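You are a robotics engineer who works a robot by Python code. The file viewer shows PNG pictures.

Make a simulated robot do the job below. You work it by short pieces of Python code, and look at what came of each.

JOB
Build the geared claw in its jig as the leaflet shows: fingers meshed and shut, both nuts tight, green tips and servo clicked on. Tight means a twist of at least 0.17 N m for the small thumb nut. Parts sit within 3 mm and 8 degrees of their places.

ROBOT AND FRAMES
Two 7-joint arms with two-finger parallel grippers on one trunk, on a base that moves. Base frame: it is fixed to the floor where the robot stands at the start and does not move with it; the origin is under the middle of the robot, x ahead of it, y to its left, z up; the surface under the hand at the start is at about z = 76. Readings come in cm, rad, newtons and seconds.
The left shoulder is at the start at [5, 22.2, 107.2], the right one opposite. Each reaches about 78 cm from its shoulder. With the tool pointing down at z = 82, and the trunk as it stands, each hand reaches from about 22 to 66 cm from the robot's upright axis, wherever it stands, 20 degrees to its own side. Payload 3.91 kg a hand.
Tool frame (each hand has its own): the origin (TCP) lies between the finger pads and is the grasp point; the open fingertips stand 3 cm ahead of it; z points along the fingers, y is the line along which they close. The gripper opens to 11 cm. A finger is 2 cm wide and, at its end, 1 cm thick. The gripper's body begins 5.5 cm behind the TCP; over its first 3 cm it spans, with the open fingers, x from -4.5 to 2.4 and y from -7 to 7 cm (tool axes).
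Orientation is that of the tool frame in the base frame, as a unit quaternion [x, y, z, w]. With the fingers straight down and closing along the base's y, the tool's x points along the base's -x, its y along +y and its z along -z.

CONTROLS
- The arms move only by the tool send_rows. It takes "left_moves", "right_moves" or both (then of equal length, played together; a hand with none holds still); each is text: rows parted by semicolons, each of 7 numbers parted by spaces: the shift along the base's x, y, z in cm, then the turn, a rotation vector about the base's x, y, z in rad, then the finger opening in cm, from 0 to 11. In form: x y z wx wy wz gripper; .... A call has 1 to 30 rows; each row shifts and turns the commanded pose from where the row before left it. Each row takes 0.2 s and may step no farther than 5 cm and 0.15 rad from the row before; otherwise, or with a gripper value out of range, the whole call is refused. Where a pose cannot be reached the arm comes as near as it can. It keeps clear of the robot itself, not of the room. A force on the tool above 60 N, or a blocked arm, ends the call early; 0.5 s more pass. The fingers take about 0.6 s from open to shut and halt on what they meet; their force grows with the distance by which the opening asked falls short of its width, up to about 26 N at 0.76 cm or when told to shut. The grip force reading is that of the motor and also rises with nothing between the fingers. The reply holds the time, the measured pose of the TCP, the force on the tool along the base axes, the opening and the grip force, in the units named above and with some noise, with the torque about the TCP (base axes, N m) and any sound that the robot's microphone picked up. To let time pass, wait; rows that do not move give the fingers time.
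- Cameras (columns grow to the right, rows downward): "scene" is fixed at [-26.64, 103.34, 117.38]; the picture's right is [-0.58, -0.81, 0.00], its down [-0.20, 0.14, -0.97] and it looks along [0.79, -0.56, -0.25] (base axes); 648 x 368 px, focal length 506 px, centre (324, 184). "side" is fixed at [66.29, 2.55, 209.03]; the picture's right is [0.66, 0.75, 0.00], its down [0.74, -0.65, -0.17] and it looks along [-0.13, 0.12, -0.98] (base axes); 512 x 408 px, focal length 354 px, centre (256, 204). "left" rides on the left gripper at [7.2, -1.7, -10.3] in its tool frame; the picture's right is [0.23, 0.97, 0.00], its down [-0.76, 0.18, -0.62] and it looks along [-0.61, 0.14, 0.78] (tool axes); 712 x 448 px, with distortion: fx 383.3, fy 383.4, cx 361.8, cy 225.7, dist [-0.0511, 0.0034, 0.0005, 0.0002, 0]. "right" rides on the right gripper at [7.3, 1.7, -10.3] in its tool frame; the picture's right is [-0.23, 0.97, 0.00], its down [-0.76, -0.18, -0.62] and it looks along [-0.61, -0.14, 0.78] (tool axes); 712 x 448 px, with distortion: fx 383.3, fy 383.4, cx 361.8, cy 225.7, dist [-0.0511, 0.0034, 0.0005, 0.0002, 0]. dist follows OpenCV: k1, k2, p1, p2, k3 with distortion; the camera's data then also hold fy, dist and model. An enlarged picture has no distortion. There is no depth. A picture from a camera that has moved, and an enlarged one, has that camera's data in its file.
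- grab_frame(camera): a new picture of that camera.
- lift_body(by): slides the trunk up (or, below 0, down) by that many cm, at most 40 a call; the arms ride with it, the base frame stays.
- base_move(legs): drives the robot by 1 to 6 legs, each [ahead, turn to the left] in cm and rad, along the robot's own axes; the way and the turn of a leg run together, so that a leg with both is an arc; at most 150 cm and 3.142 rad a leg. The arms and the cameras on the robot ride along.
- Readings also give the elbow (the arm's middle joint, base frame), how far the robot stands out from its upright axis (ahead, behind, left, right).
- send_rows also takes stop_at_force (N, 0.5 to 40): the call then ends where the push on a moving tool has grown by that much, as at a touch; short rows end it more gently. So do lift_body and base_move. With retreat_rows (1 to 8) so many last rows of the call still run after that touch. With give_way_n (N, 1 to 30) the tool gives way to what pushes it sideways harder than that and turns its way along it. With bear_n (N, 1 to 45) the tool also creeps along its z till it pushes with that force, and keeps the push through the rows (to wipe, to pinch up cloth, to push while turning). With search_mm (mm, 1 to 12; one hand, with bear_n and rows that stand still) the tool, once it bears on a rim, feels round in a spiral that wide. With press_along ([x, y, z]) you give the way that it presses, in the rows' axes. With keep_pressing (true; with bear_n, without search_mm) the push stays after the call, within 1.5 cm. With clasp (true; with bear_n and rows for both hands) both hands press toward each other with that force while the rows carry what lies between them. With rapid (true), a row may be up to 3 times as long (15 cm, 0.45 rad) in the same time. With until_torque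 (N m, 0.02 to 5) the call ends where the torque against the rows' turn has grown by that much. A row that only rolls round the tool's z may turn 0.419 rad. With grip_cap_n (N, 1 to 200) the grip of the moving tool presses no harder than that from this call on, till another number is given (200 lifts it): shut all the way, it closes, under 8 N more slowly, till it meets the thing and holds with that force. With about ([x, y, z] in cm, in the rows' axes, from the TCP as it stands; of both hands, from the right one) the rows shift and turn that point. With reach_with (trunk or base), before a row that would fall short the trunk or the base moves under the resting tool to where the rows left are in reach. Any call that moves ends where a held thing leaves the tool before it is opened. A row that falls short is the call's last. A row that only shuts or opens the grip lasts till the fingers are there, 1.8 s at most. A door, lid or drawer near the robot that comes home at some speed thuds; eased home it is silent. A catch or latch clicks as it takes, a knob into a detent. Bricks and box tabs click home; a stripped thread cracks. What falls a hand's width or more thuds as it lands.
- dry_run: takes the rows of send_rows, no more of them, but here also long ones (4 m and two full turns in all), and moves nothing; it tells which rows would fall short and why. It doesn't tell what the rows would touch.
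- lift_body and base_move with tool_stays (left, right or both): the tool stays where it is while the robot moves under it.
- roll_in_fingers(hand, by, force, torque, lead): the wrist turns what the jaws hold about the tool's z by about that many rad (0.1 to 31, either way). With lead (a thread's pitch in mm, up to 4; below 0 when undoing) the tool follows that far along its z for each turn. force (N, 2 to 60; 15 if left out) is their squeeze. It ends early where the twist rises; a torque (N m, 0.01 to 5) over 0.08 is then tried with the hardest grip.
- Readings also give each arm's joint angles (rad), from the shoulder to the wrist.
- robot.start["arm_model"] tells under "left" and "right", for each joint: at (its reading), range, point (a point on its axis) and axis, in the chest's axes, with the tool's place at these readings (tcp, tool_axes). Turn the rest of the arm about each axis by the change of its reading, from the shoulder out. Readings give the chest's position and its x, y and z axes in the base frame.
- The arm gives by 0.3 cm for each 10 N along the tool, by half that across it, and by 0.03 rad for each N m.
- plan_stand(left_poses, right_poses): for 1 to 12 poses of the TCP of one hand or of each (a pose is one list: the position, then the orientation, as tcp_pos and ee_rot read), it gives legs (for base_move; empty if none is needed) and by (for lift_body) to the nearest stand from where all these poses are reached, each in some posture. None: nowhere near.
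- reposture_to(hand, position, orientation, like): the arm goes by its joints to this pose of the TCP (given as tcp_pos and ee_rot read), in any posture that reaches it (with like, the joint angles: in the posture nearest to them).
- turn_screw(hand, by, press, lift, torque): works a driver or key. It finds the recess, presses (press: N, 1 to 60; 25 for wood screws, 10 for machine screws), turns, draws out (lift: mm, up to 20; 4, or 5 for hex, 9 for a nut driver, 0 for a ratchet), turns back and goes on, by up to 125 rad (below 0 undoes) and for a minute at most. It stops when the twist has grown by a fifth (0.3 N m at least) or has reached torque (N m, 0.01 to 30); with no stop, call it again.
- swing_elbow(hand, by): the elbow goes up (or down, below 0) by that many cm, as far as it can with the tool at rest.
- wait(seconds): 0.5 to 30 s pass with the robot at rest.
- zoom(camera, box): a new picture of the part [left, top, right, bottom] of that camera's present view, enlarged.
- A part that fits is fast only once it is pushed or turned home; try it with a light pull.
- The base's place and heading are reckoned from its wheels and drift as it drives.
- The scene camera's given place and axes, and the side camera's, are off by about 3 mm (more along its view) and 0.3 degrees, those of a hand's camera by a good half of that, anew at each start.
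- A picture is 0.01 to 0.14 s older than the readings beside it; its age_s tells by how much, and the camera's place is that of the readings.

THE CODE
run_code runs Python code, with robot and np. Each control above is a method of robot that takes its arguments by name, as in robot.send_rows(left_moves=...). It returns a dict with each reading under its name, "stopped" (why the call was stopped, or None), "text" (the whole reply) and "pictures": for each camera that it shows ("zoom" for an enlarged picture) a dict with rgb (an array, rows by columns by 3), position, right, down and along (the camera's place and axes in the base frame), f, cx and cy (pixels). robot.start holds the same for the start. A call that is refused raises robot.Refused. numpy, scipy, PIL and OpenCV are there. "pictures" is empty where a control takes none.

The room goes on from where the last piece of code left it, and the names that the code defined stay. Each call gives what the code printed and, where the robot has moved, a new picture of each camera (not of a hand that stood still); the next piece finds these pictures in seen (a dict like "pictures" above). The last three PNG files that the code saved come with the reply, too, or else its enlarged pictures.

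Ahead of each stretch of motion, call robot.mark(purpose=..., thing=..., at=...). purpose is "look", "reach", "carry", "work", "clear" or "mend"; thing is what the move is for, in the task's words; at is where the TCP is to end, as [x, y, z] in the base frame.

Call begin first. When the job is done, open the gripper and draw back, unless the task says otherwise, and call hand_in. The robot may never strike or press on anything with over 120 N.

Request:
begin()

```text
The code runs in /workdir/runs/start0.
time_s: 0.0
left_tcp_pos: [23.89, 14.24, 109.94]
left_ee_rot: [-0.001, 1.0, -0.001, 0.001]
left_force: [0.0, 0.5, -1.3]
left_torque: [-0.01, 0.0, 0.0]
left_grip_width: 11.01
left_finger_force: 0.0
left_joint angles: [2.354, 0.808, -1.492, 2.206, -0.742, 1.735, -1.646]
left_elbow: [20.53, 42.34, 122.89]
right_tcp_pos: [39.83, -7.08, 108.05]
right_ee_rot: [0.001, 1.0, 0.0, 0.0]
right_force: [0.6, 0.2, -0.3]
right_torque: [0.01, -0.01, 0.0]
right_grip_width: 10.98
right_finger_force: 0.0
right_joint angles: [1.805, 0.396, -1.203, 1.649, -1.295, 2.0, -1.787]
right_elbow: [32.04, -31.83, 114.55]
trunk travel left (down, up): [-31.4, 16.8]
robot x, y, heading: [-0.04, -0.1, 0.001]
stands out: [44.2, 29.3, 48.4, 38.7]
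chest position: [-0.04, 0.07, 107.24]
chest axes: [[1.0, 0.0, 0.0], [0.0, 1.0, 0.0], [0.0, 0.0, 1.0]]
at 0 s; pictures: scene, right, left, side
```

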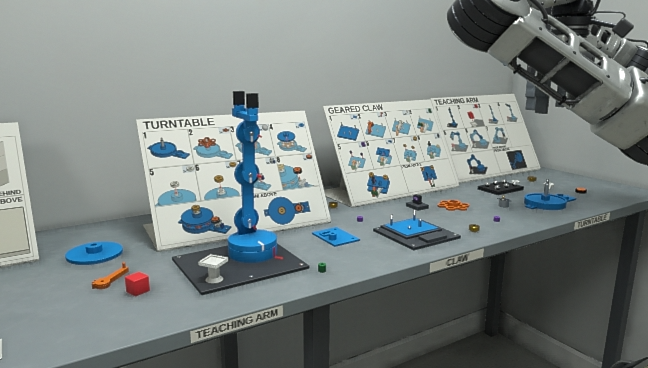

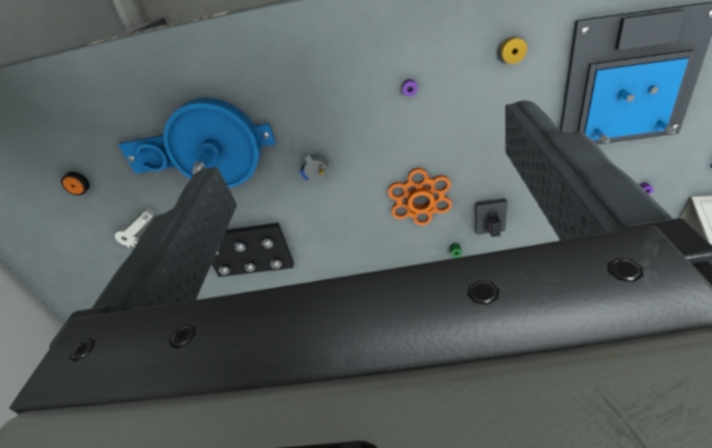

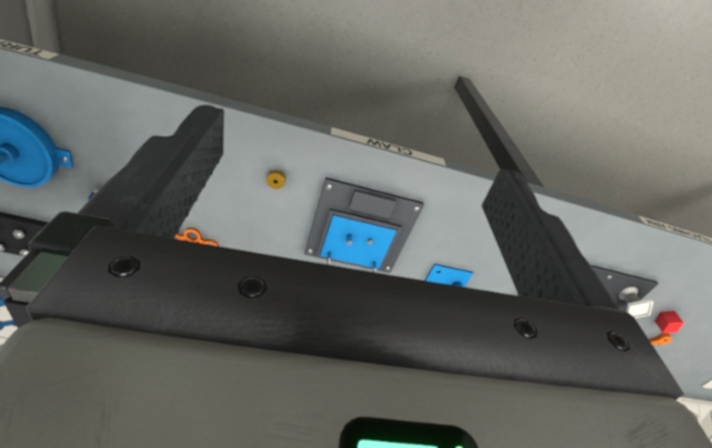

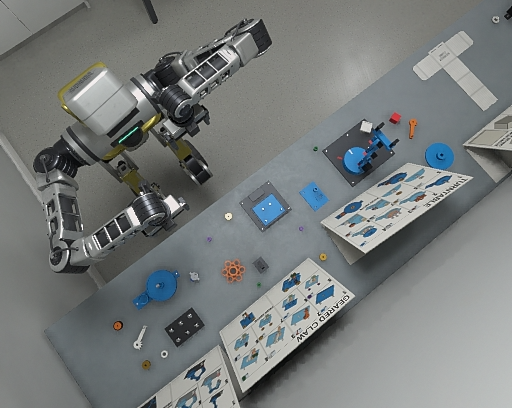

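```python
from PIL import Image
import cv2
def sv(p,name,scale=1):
    im=Image.fromarray(np.asarray(p['rgb']).astype('uint8'))
    if scale!=1: im=im.resize((int(im.width*scale),int(im.height*scale)),Image.LANCZOS)
    im.save(name); return im
r=robot.zoom(camera='scene',box=[318,95,468,210]); p=r['pictures']['zoom']; print(p['rgb'].shape, {k:v for k,v in p.items() if k!='rgb'})
sv(p,'a.png')
r=robot.zoom(camera='side',box=[215,250,365,400]); sv(r['pictures']['zoom'],'b.png')
r=robot.zoom(camera='side',box=[190,160,340,300]); sv(r['pictures']['zoom'],'c.png')
print(r['text'])
print(robot.start.keys()); print(robot.start['arm_model'])
```

```text
(368, 648, 3) {'position': array([-26.64, 103.34, 117.38]), 'right': array([-0.5803, -0.8144,  0.    ]), 'down': array([-0.2009,  0.1432, -0.9691]), 'along': array([ 0.7892, -0.5624, -0.2467]), 'f': 1617.7, 'cx': 103.2, 'cy': 284.8, 'age_s': 0.053}
2.91 times; it has an f, cx and cy of its own
dict_keys(['stopped', 'text', 'time_s', 'left_tcp_pos', 'left_ee_rot', 'left_force', 'left_torque', 'left_grip_width', 'left_finger_force', 'left_joint angles', 'left_elbow', 'right_tcp_pos', 'right_ee_rot', 'right_force', 'right_torque', 'right_grip_width', 'right_finger_force', 'right_joint angles', 'right_elbow', 'trunk travel left (down, up)', 'robot x, y, heading', 'stands out', 'chest position', 'chest axes', 'pictures', 'arm_model'])
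{'left': {'at': [2.3548, 0.80896, -1.49278, 2.20697, -0.74229, 1.73433, -1.64619], 'range': [[-1.15192, 2.96706], [-0.40143, 2.56563], [-2.56563, 2.56563], [0.03491, 2.51327], [-2.86234, 2.86234], [-2.00713, 2.00713], [-3.00197, 3.00197]], 'point': [[5.0, 15.78, 0.0], [5.0, 22.22, 0.0], [9.36, 28.68, 4.35], [20.46, 42.38, 15.63], [22.49, 33.66, 18.6], [23.98, 14.4, 21.83], [23.99, 14.39, 16.33]], 'axis': [[0.0, -1.0, 0.0], [-0.7061, 0.0, 0.7081], [-0.4888, -0.7235, -0.4874], [0.7438, -0.0538, -0.6662], [-0.0762, 0.9834, -0.1645], [0.997, 0.0774, 0.0009], [-0.001, 0.0018, 1.0]], 'slides': [False, False, False, False, False, False, False], 'tcp': [24.0, 14.37, 2.83], 'tool_axes': [[-1.0, -0.0022, -0.001], [-0.0022, 1.0, -0.0018], [0.001, -0.0018, -1.0]]}, 'right': {'at': [1.80432, 0.39636, -1.20183, 1.64846, -1.29573, 2.00032, -1.78722], 'range': [[-1.15192, 2.96706], [-0.40143, 2.56563], [-2.56563, 2.56563], [0.03491, 2.51327], [-2.86234, 2.86234], [-2.00713, 2.00713], [-3.00197, 3.00197]], 'point': [[5.0, -15.78, 0.0], [5.0, -22.22, 0.0], [13.01, -25.67, 1.91], [32.24, -31.99, 7.22], [35.88, -24.45, 11.55], [39.73, -7.06, 19.7], [39.73, -7.06, 14.2]], 'axis': [[0.0, -1.0, 0.0], [0.2313, 0.0, -0.9729], [0.8974, -0.3861, 0.2134], [-0.3512, -0.3326, 0.8752], [0.1965, 0.8878, 0.4162], [-0.9764, 0.2158, 0.0006], [-0.0007, -0.0002, -1.0]], 'slides': [False, False, False, False, False, False, False], 'tcp': [39.72, -7.06, 0.7], 'tool_axes': [[-1.0, 0.0011, 0.0007], [0.0011, 1.0, -0.0002], [-0.0007, -0.0002, -1.0]]}}
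at 0 s; pictures: a.png, b.png, c.png
```

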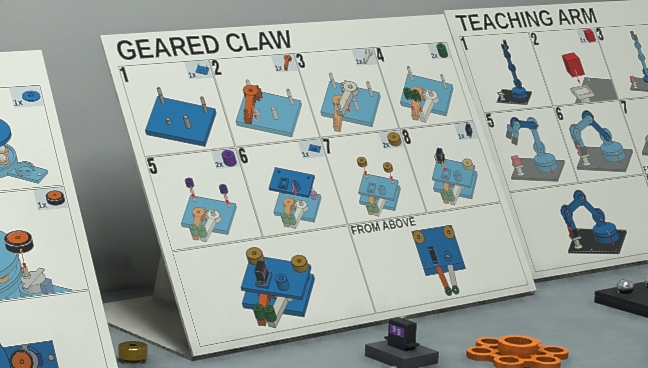

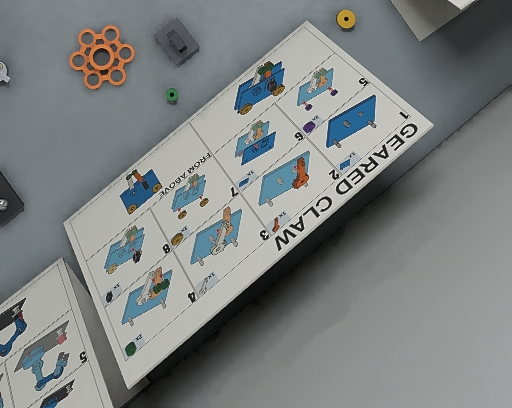

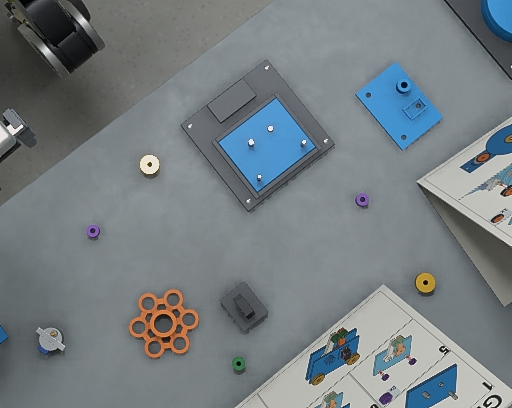

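```python
def Z(cam,box,name=None,scale=1):
    p=robot.zoom(camera=cam,box=box)['pictures']['zoom']
    if name: sv(p,name,scale)
    return p
Z('scene',[326,108,396,146],'a.png',2)
Z('scene',[382,102,450,142],'b.png',2)
Z('scene',[332,137,402,176],'c.png',2)
```

```text
at 0 s; pictures: a.png, b.png, c.png
```

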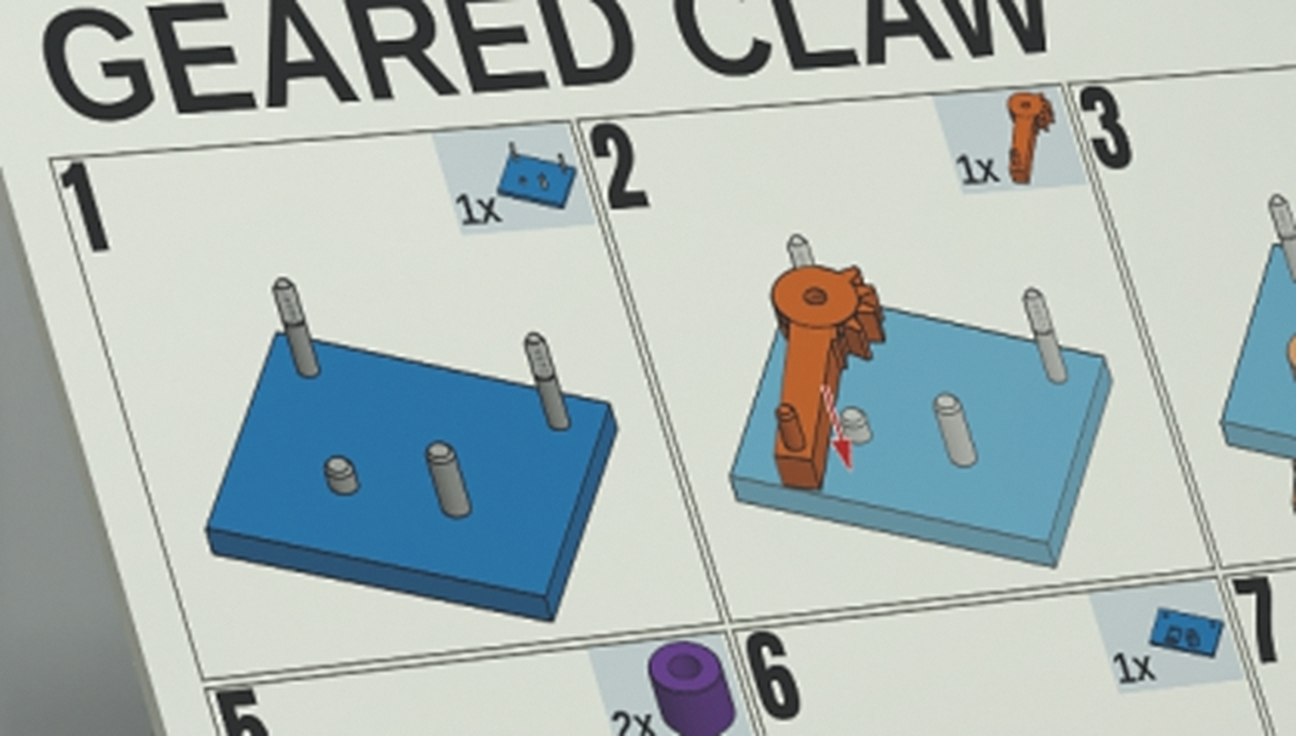

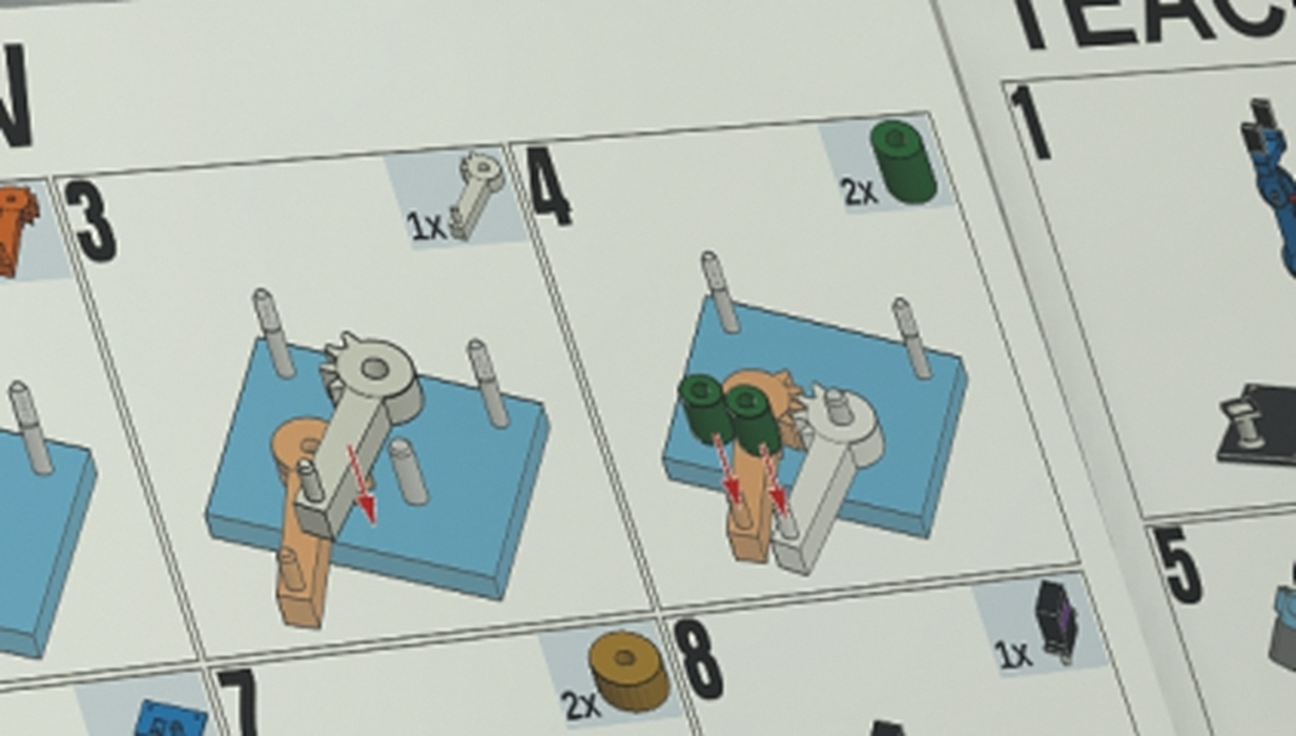

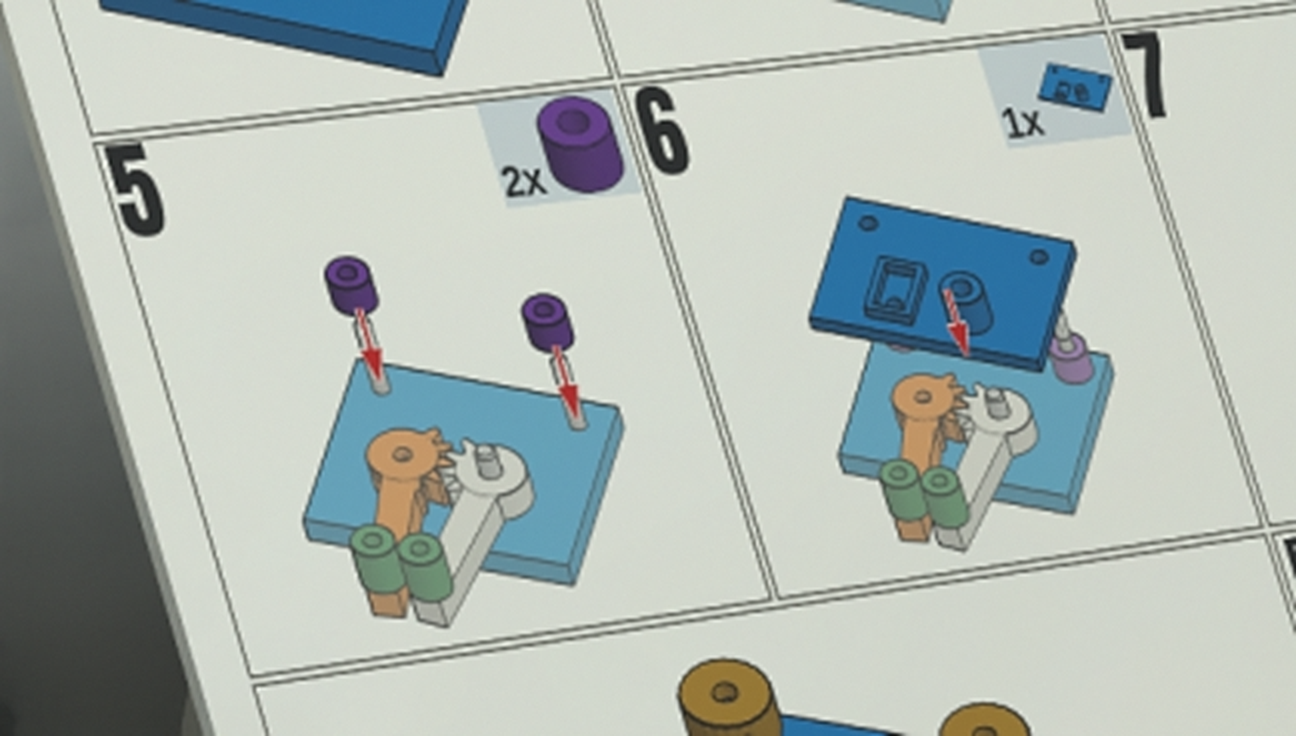

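```python
Z('scene',[388,130,458,170],'a.png',2)
Z('scene',[345,165,415,205],'b.png',2)
Z('scene',[395,157,465,197],'c.png',2)
```

```text
at 0 s; pictures: a.png, b.png, c.png
```

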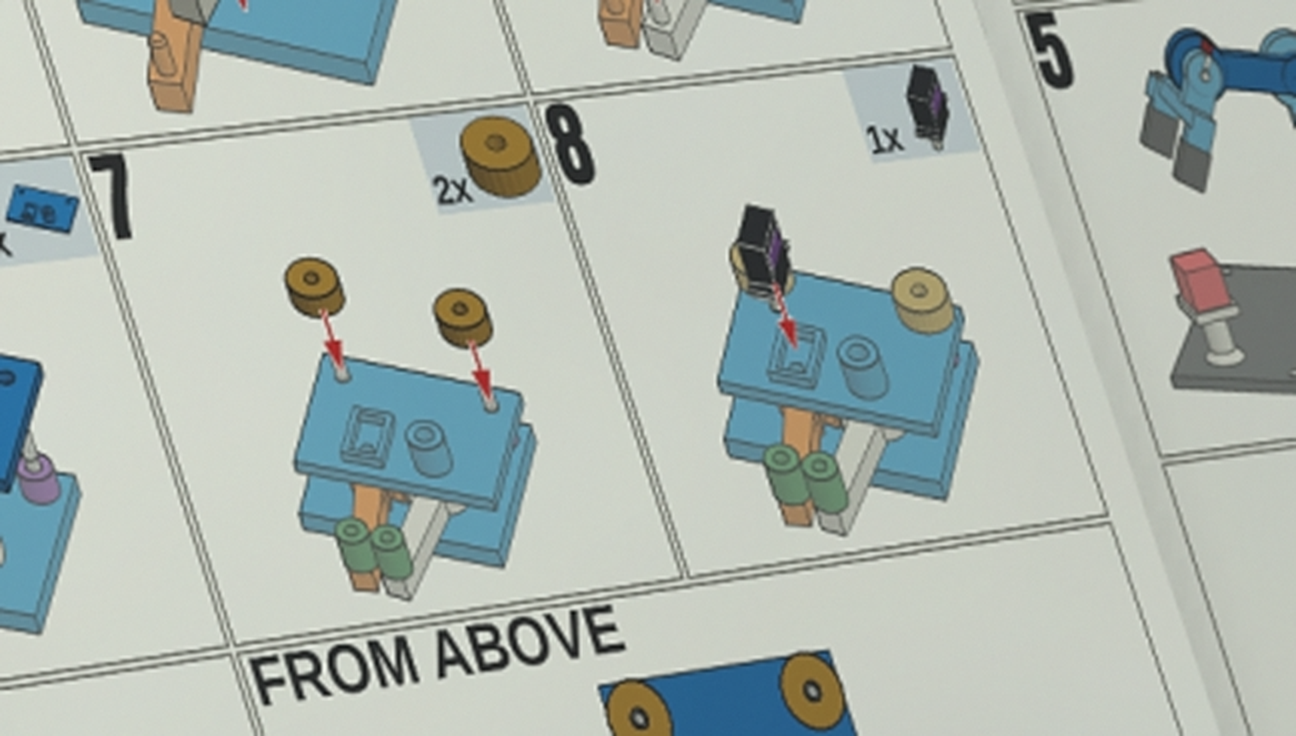

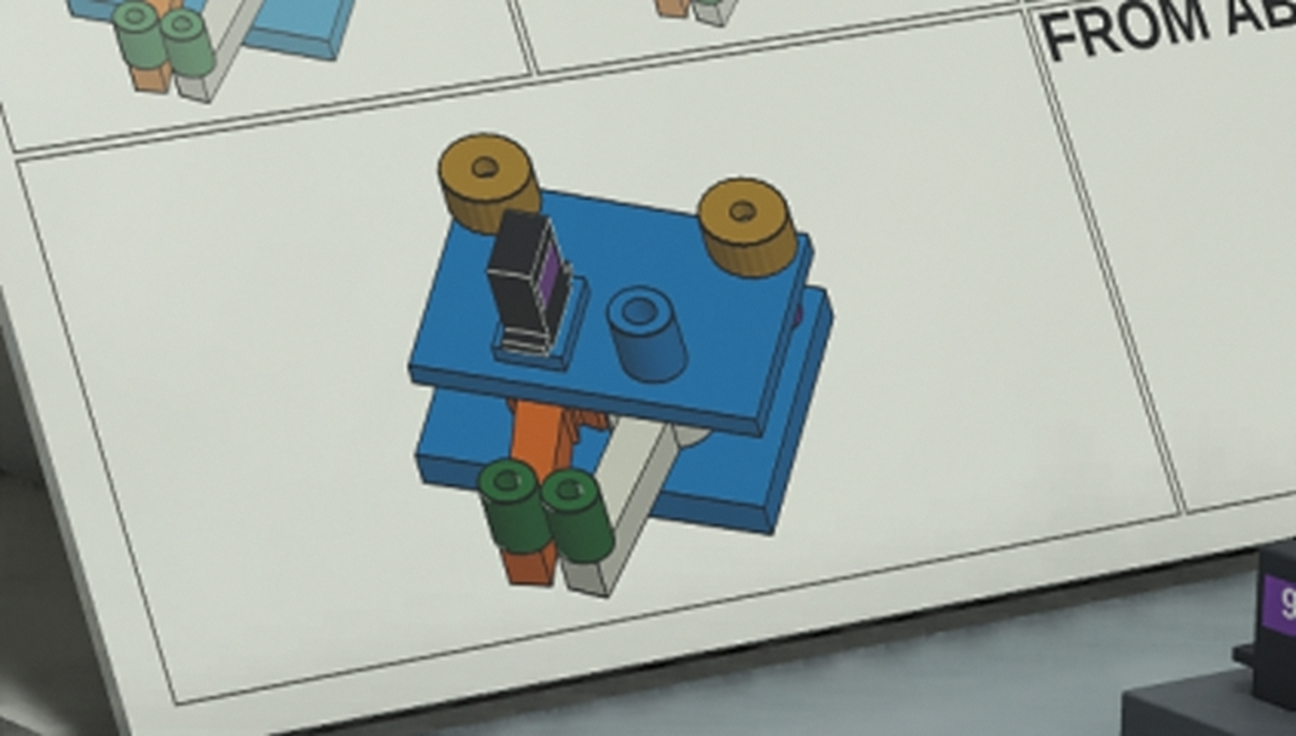

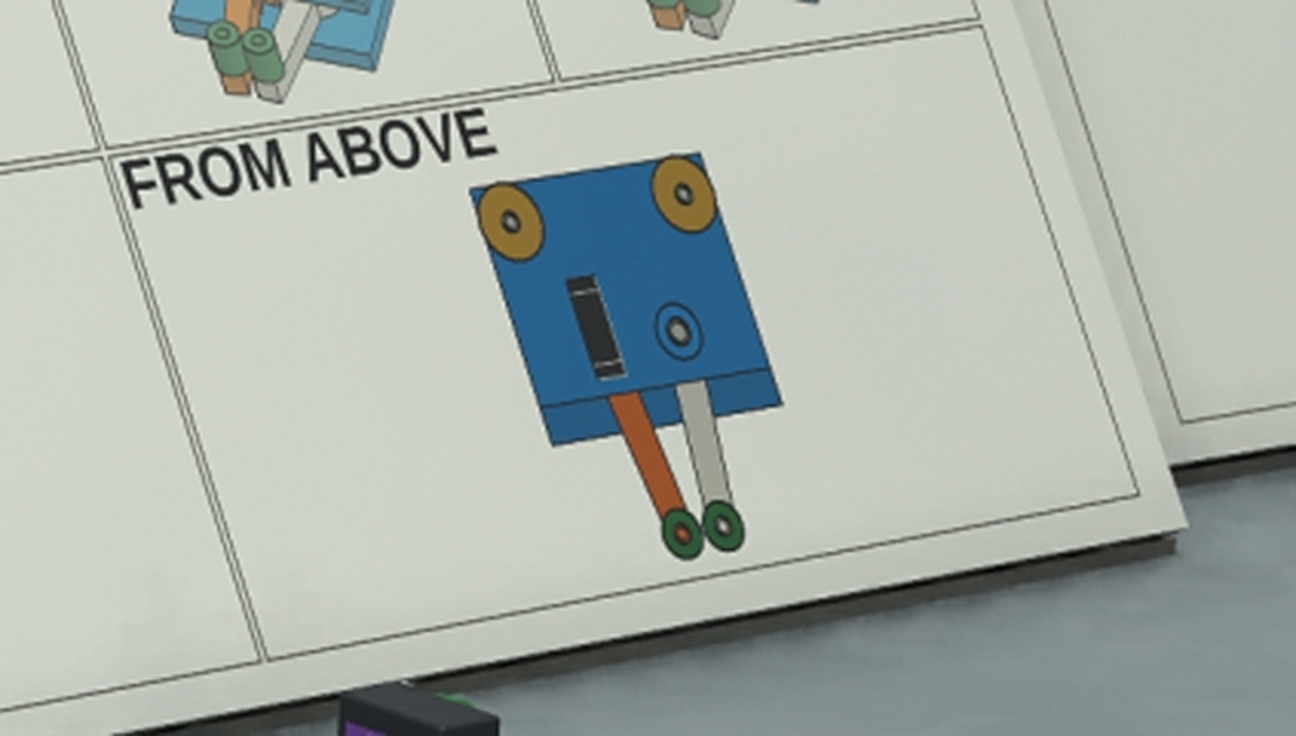

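```python
PJ=Z('side',[230,178,300,234],'a.png',2)
PO=Z('side',[380,100,450,156],'b.png',2)
PW=Z('side',[108,312,188,376],'c.png',2)
for p in (PJ,PO,PW): print({k:v for k,v in p.items() if k!='rgb'})
```

```text
{'position': array([ 66.29,   2.55, 209.03]), 'right': array([0.6619, 0.7496, 0.    ]), 'down': array([ 0.7381, -0.6519, -0.1738]), 'along': array([-0.1303,  0.1151, -0.9848]), 'f': 2578.7, 'cx': 190.4, 'cy': 189.4, 'age_s': 0.037}
{'position': array([ 66.29,   2.55, 209.03]), 'right': array([0.6619, 0.7496, 0.    ]), 'down': array([ 0.7381, -0.6519, -0.1738]), 'along': array([-0.1303,  0.1151, -0.9848]), 'f': 2578.7, 'cx': -902.4, 'cy': 757.7, 'age_s': 0.037}
{'position': array([ 66.29,   2.55, 209.03]), 'right': array([0.6619, 0.7496, 0.    ]), 'down': array([ 0.7381, -0.6519, -0.1738]), 'along': array([-0.1303,  0.1151, -0.9848]), 'f': 2256.4, 'cx': 944.5, 'cy': -688.5, 'age_s': 0.037}
at 0 s; pictures: a.png, b.png, c.png
```

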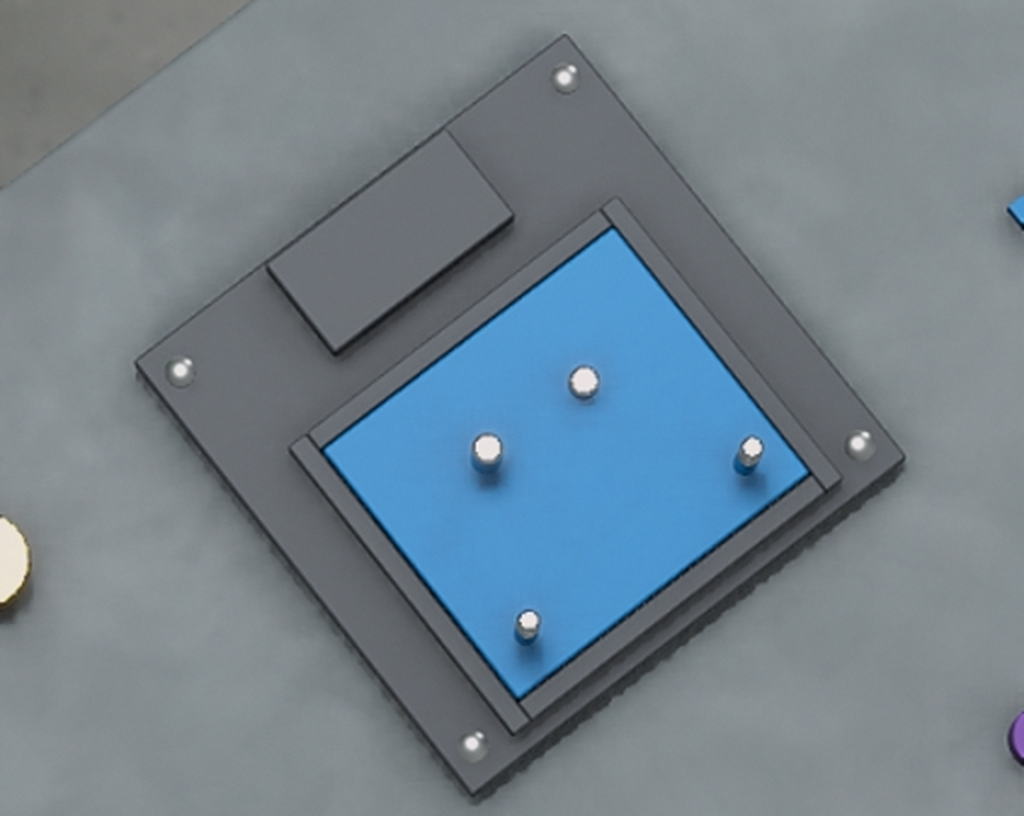

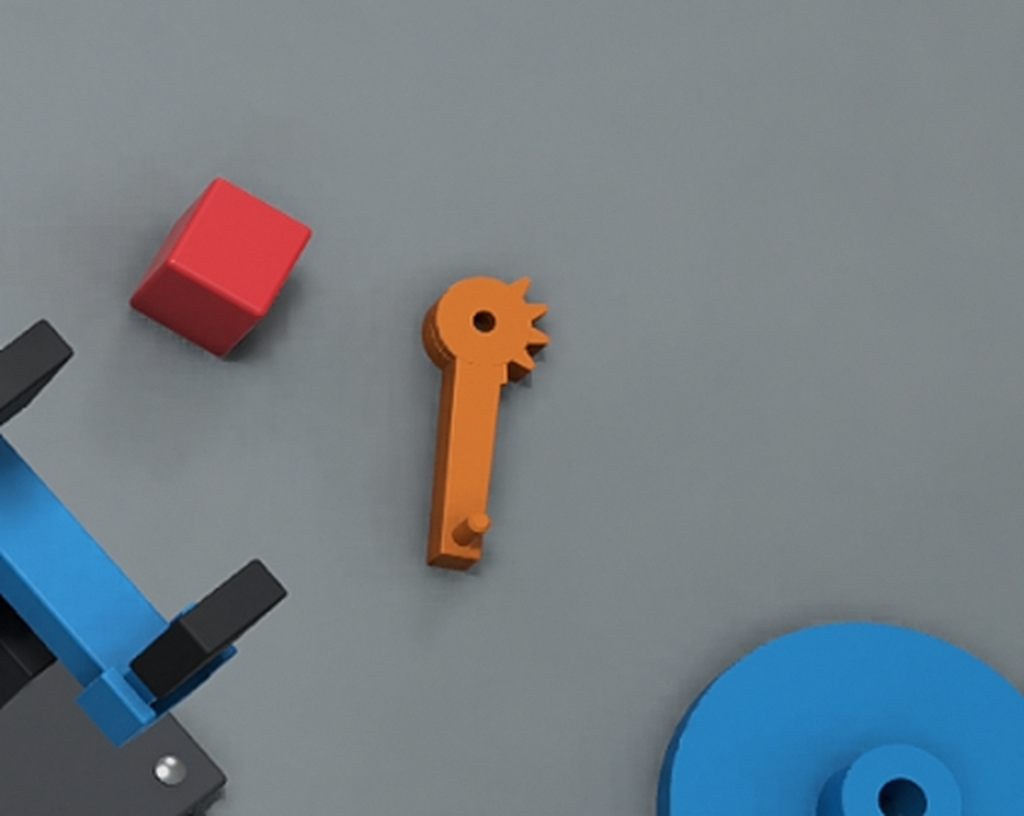

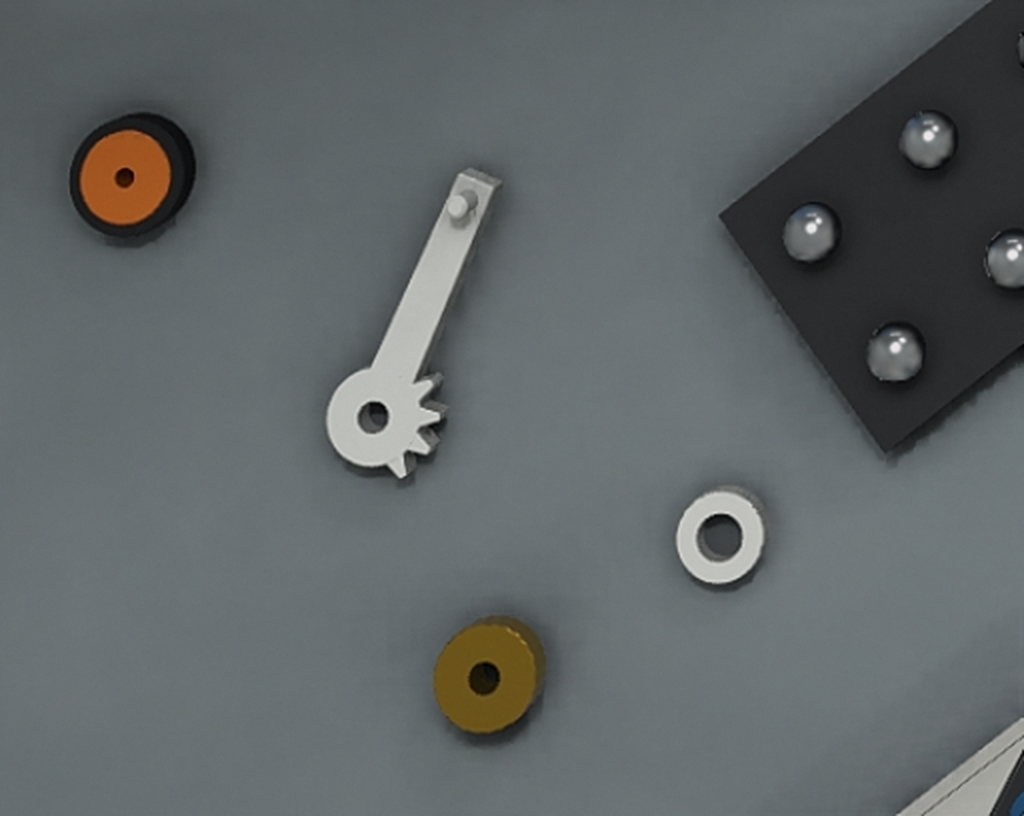

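```python
SJ=Z('scene',[365,200,473,261],'a.png',2)
SO=Z('scene',[60,240,168,301],'b.png',2)
SW=Z('scene',[490,165,598,226],'c.png',2)
for p in (SJ,SO,SW): print({k:v for k,v in p.items() if k!='rgb'})
```

```text
{'position': array([-26.64, 103.34, 117.38]), 'right': array([-0.5803, -0.8144,  0.    ]), 'down': array([-0.2009,  0.1432, -0.9691]), 'along': array([ 0.7892, -0.5624, -0.2467]), 'f': 3033.2, 'cx': -246.0, 'cy': -95.0, 'age_s': 0.053}
{'position': array([-26.64, 103.34, 117.38]), 'right': array([-0.5803, -0.8144,  0.    ]), 'down': array([-0.2009,  0.1432, -0.9691]), 'along': array([ 0.7892, -0.5624, -0.2467]), 'f': 3033.2, 'cx': 1584.0, 'cy': -335.0, 'age_s': 0.053}
{'position': array([-26.64, 103.34, 117.38]), 'right': array([-0.5803, -0.8144,  0.    ]), 'down': array([-0.2009,  0.1432, -0.9691]), 'along': array([ 0.7892, -0.5624, -0.2467]), 'f': 3033.2, 'cx': -996.0, 'cy': 115.0, 'age_s': 0.053}
at 0 s; pictures: a.png, b.png, c.png
```

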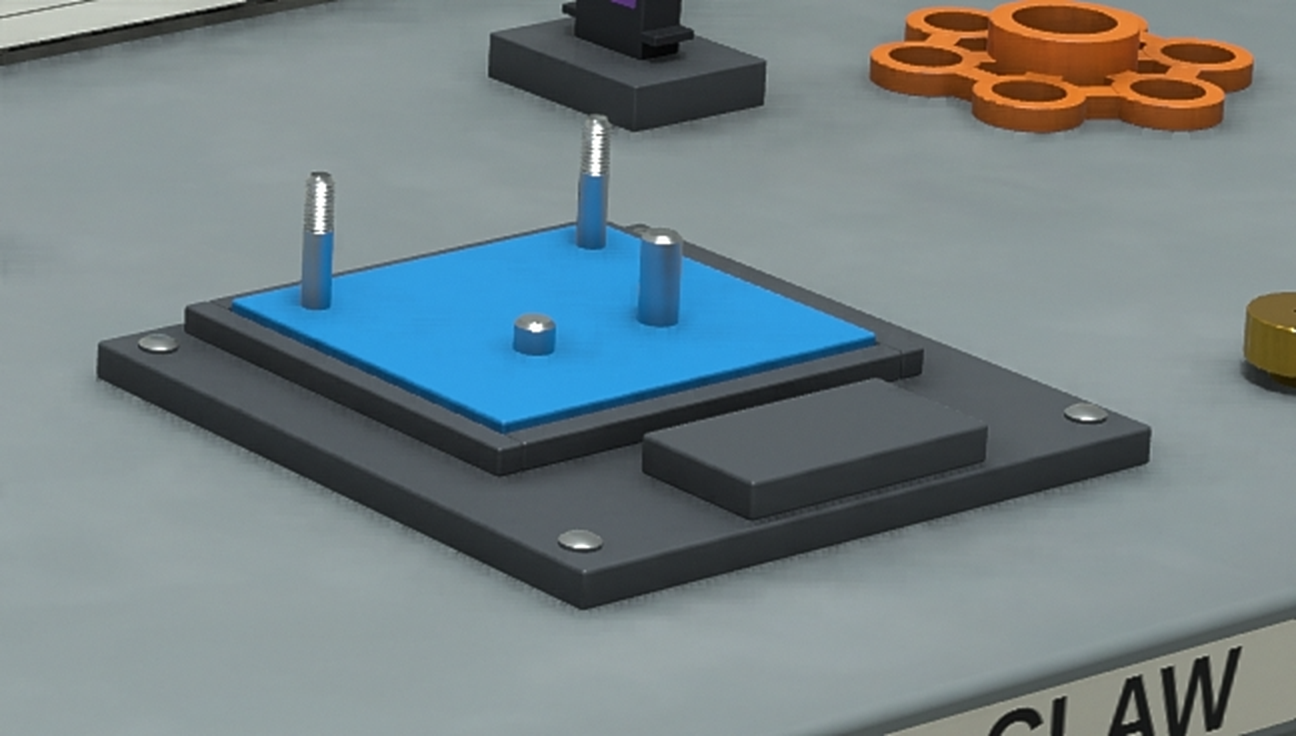

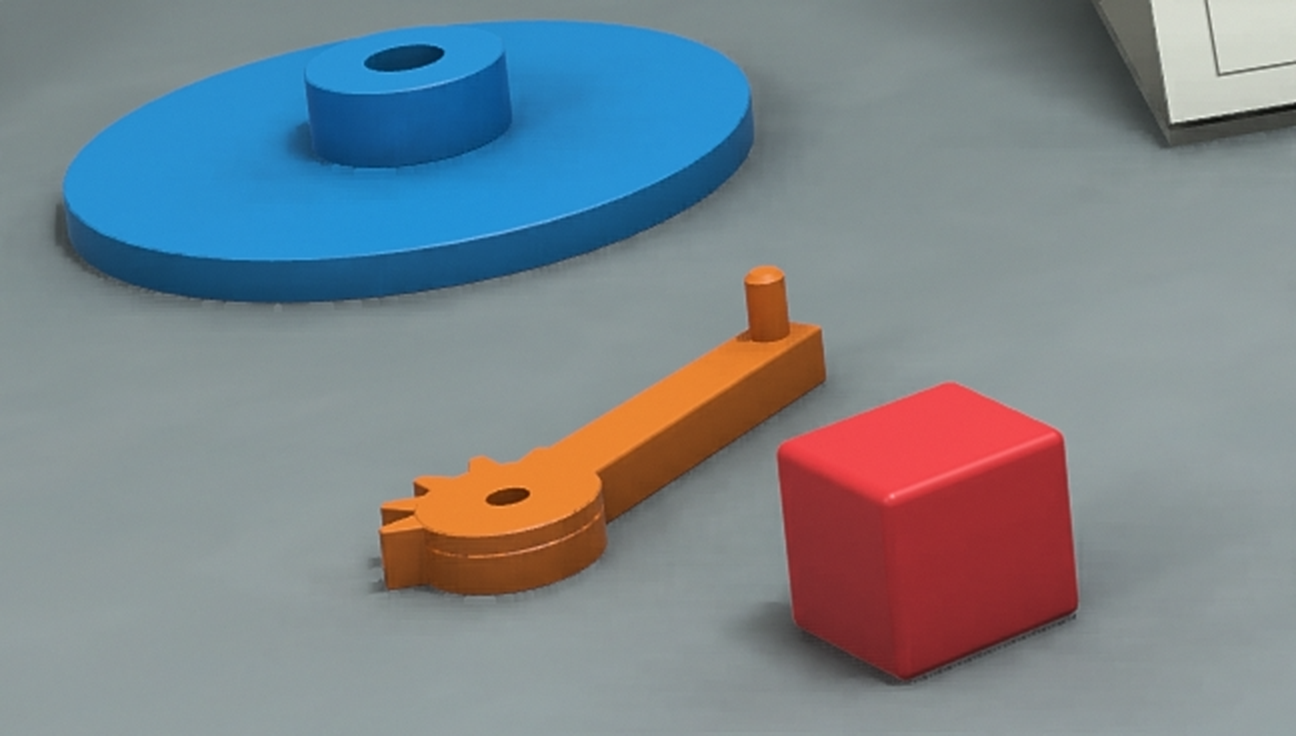

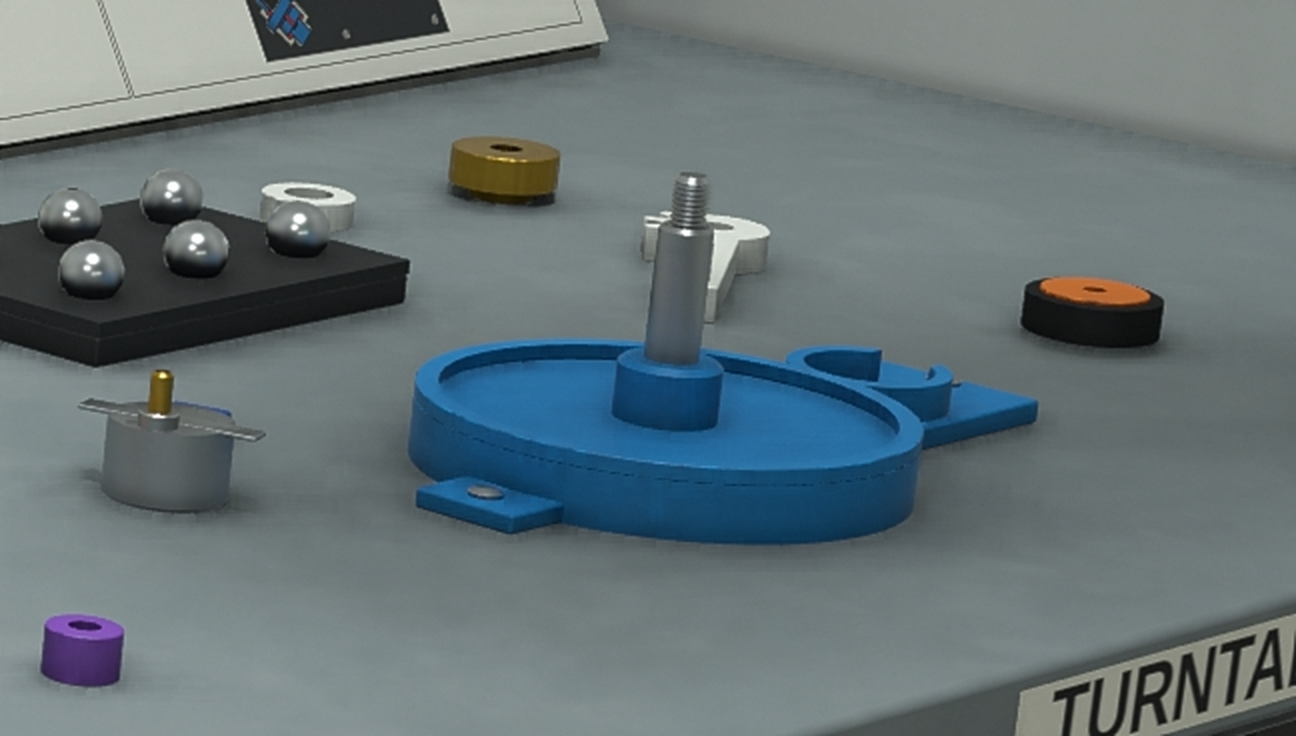

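```python
PC=Z('side',[285,180,355,236],'a.png',2)
PS=Z('side',[225,245,295,301],'b.png',2)
PN=Z('side',[185,200,255,256],'c.png',2)
def ray(p,u,v):
    fx=p['f']; fy=p.get('fy',fx)
    x=(u-p['cx'])/fx; y=(v-p['cy'])/fy
    if p.get('dist') is not None:
        K=np.array([[fx,0,p['cx']],[0,fy,p['cy']],[0,0,1.]])
        x,y=cv2.undistortPoints(np.array([[[u,v]]],float),K,np.array(p['dist'],float))[0,0]
    d=x*np.array(p['right'])+y*np.array(p['down'])+np.array(p['along'])
    return np.array(p['position'],float),d/np.linalg.norm(d)
def onz(p,u,v,z,s=1):
    o,d=ray(p,u/s,v/s); return o+d*(z-o[2])/d[2]
def tri(*obs,s=1):
    A=np.zeros((3,3));b=np.zeros(3);rs=[]
    for p,u,v in obs:
        o,d=ray(p,u/s,v/s); M=np.eye(3)-np.outer(d,d); A+=M;b+=M@o; rs.append((o,M))
    X=np.linalg.solve(A,b)
    return X,[float(np.linalg.norm(M@(X-o))) for o,M in rs]
def proj(p,X,s=1):
    X=np.atleast_2d(np.array(X,float))-np.array(p['position'])
    c=np.stack([X@np.array(p['right']),X@np.array(p['down']),X@np.array(p['along'])],1)
    x=c[:,0]/c[:,2];y=c[:,1]/c[:,2]
    if p.get('dist') is not None:
        k1,k2,p1,p2,k3=p['dist']; r2=x*x+y*y; k=1+k1*r2+k2*r2**2+k3*r2**3
        x,y=x*k+2*p1*x*y+p2*(r2+2*x*x),y*k+p1*(r2+2*y*y)+2*p2*x*y
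    return np.stack([x*p['f']+p['cx'],y*p.get('fy',p['f'])+p['cy']],1)*s
np.set_printoptions(precision=3,suppress=True,linewidth=150)
for n,a,b in [('jig corner near-left top',(566,35),(583,572)),('near-right top',(136,362),(1150,428)),('far-left top',(905,455),(99,345)),
 ('plate nl',(612,226),(503,424)),('plate nr',(325,450),(875,336)),('plate fl',(808,471),(233,301)),
 ('short pin top',(584,381),(535,319)),('long pin top',(488,447),(661,234)),('stud L top',(752,447),(320,175)),('stud R top',(528,621),(596,118)),
 ('pad nl',(447,130),(752,484)),('pad nr',(268,266),(986,425)),('pad fl',(514,214),(643,436))]:
    print(n,*tri((PJ,*a),(SJ,*b),s=2))
print('orange hole',*tri((PO,484,321),(SO,508,496),s=2))
print('orange peg top',*tri((PO,479,522),(SO,765,270),s=2))
```

```text
jig corner near-left top [45.39  27.888 77.119] [0.2877673005138361, 0.2877673005138455]
near-right top [44.478 13.64  77.134] [0.2347272358408448, 0.23472723584083752]
far-left top [59.556 27.052 77.195] [0.332495099991786, 0.3324950999917779]
plate nl [50.124 25.246 77.969] [0.3108018382119291, 0.3108018382119327]
plate nr [49.584 15.729 77.962] [0.25594756142046515, 0.25594756142045383]
plate fl [58.245 24.726 78.031] [0.3091030236695681, 0.30910302366956705]
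short pin top [52.745 21.867 78.641] [0.29472499791669887, 0.29472499791669227]
long pin top [52.523 18.721 79.841] [0.28611789612315236, 0.2861178961231507]
stud L top [57.035 23.62  80.776] [0.3119793826374674, 0.3119793826374665]
stud R top [56.595 16.432 80.787] [0.3003864329270945, 0.30038643292711004]
pad nl [45.34  23.693 77.91 ] [0.25409584605092195, 0.25409584605092694]
pad nr [44.966 17.801 77.927] [0.2381395151766698, 0.23813951517669676]
pad fl [48.192 23.536 77.951] [0.29136403095303554, 0.29136403095301516]
orange hole [65.433 86.599 77.368] [0.5329247367220424, 0.5329247367220696]
orange peg top [69.33  81.722 78.481] [0.5477972059531669, 0.5477972059531491]
at 0 s; pictures: a.png, b.png, c.png
```

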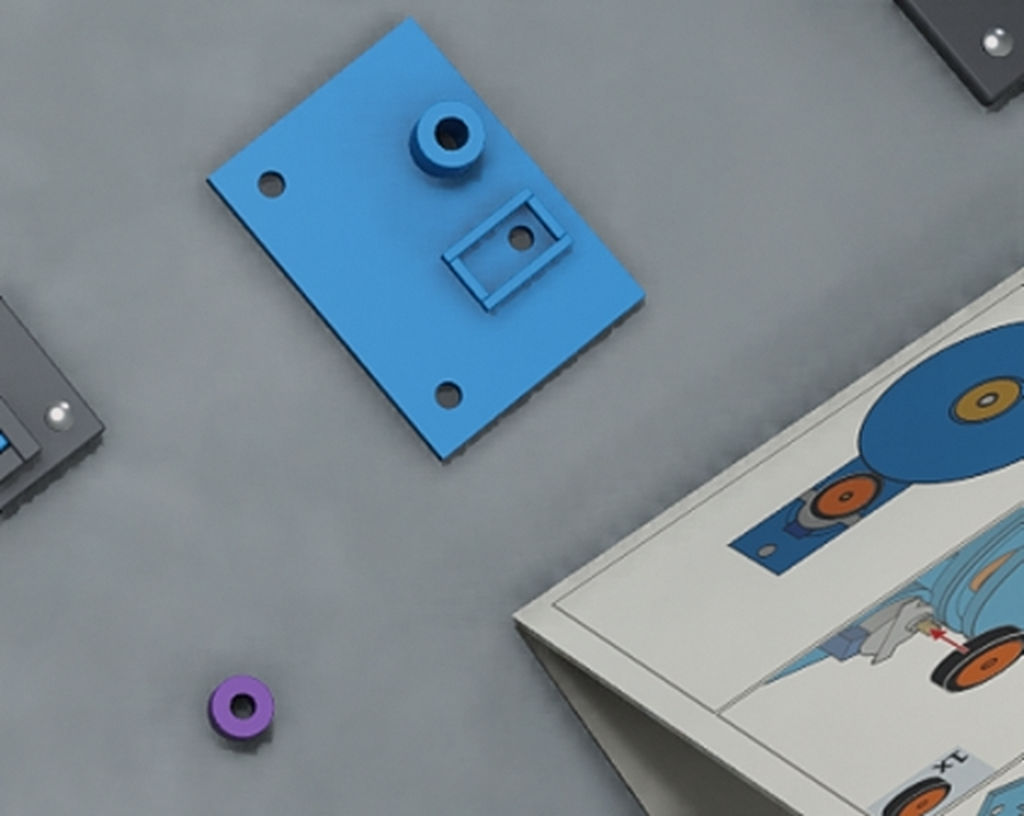

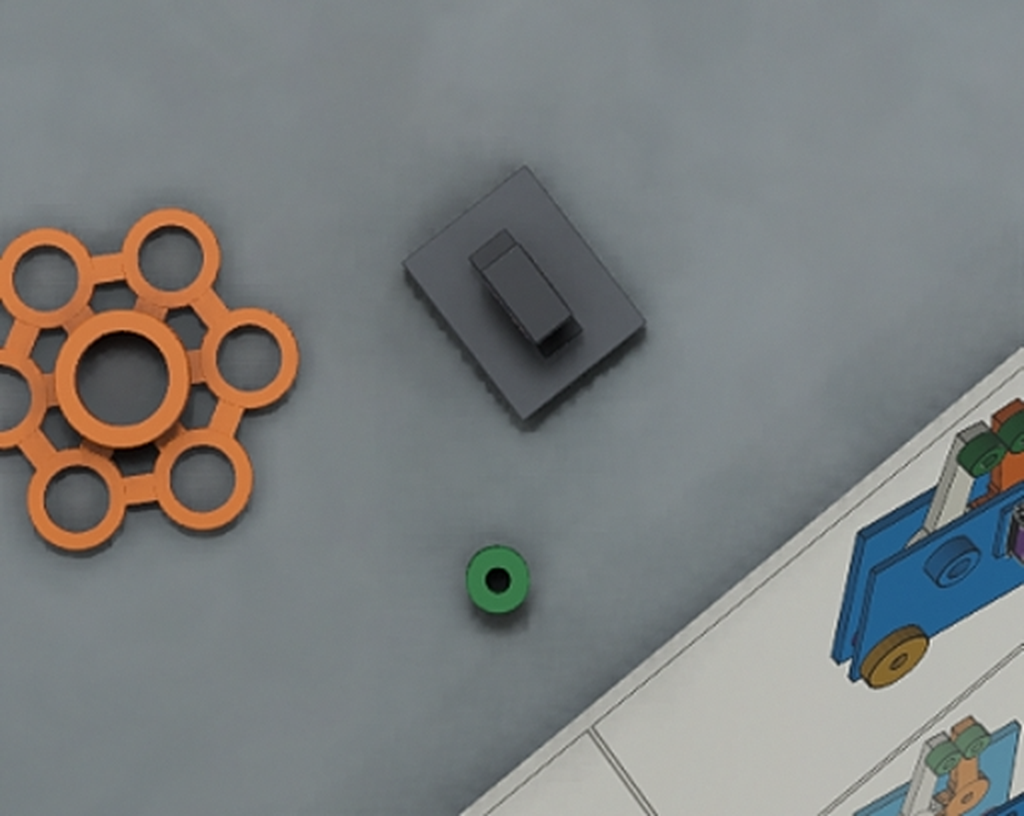

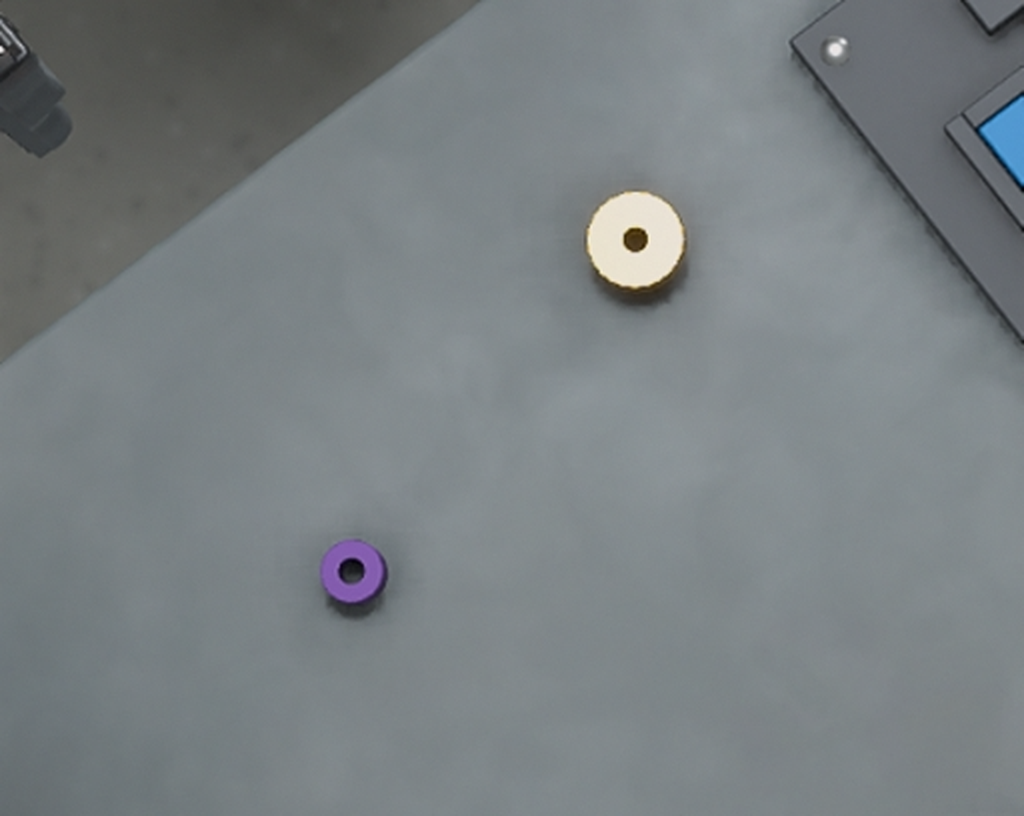

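```python
SC=Z('scene',[290,218,398,279],'a.png',2)
SS=Z('scene',[400,183,508,244],'b.png',2)
SN=Z('scene',[305,185,413,246],'c.png',2)
```

```text
at 0 s; pictures: a.png, b.png, c.png
```

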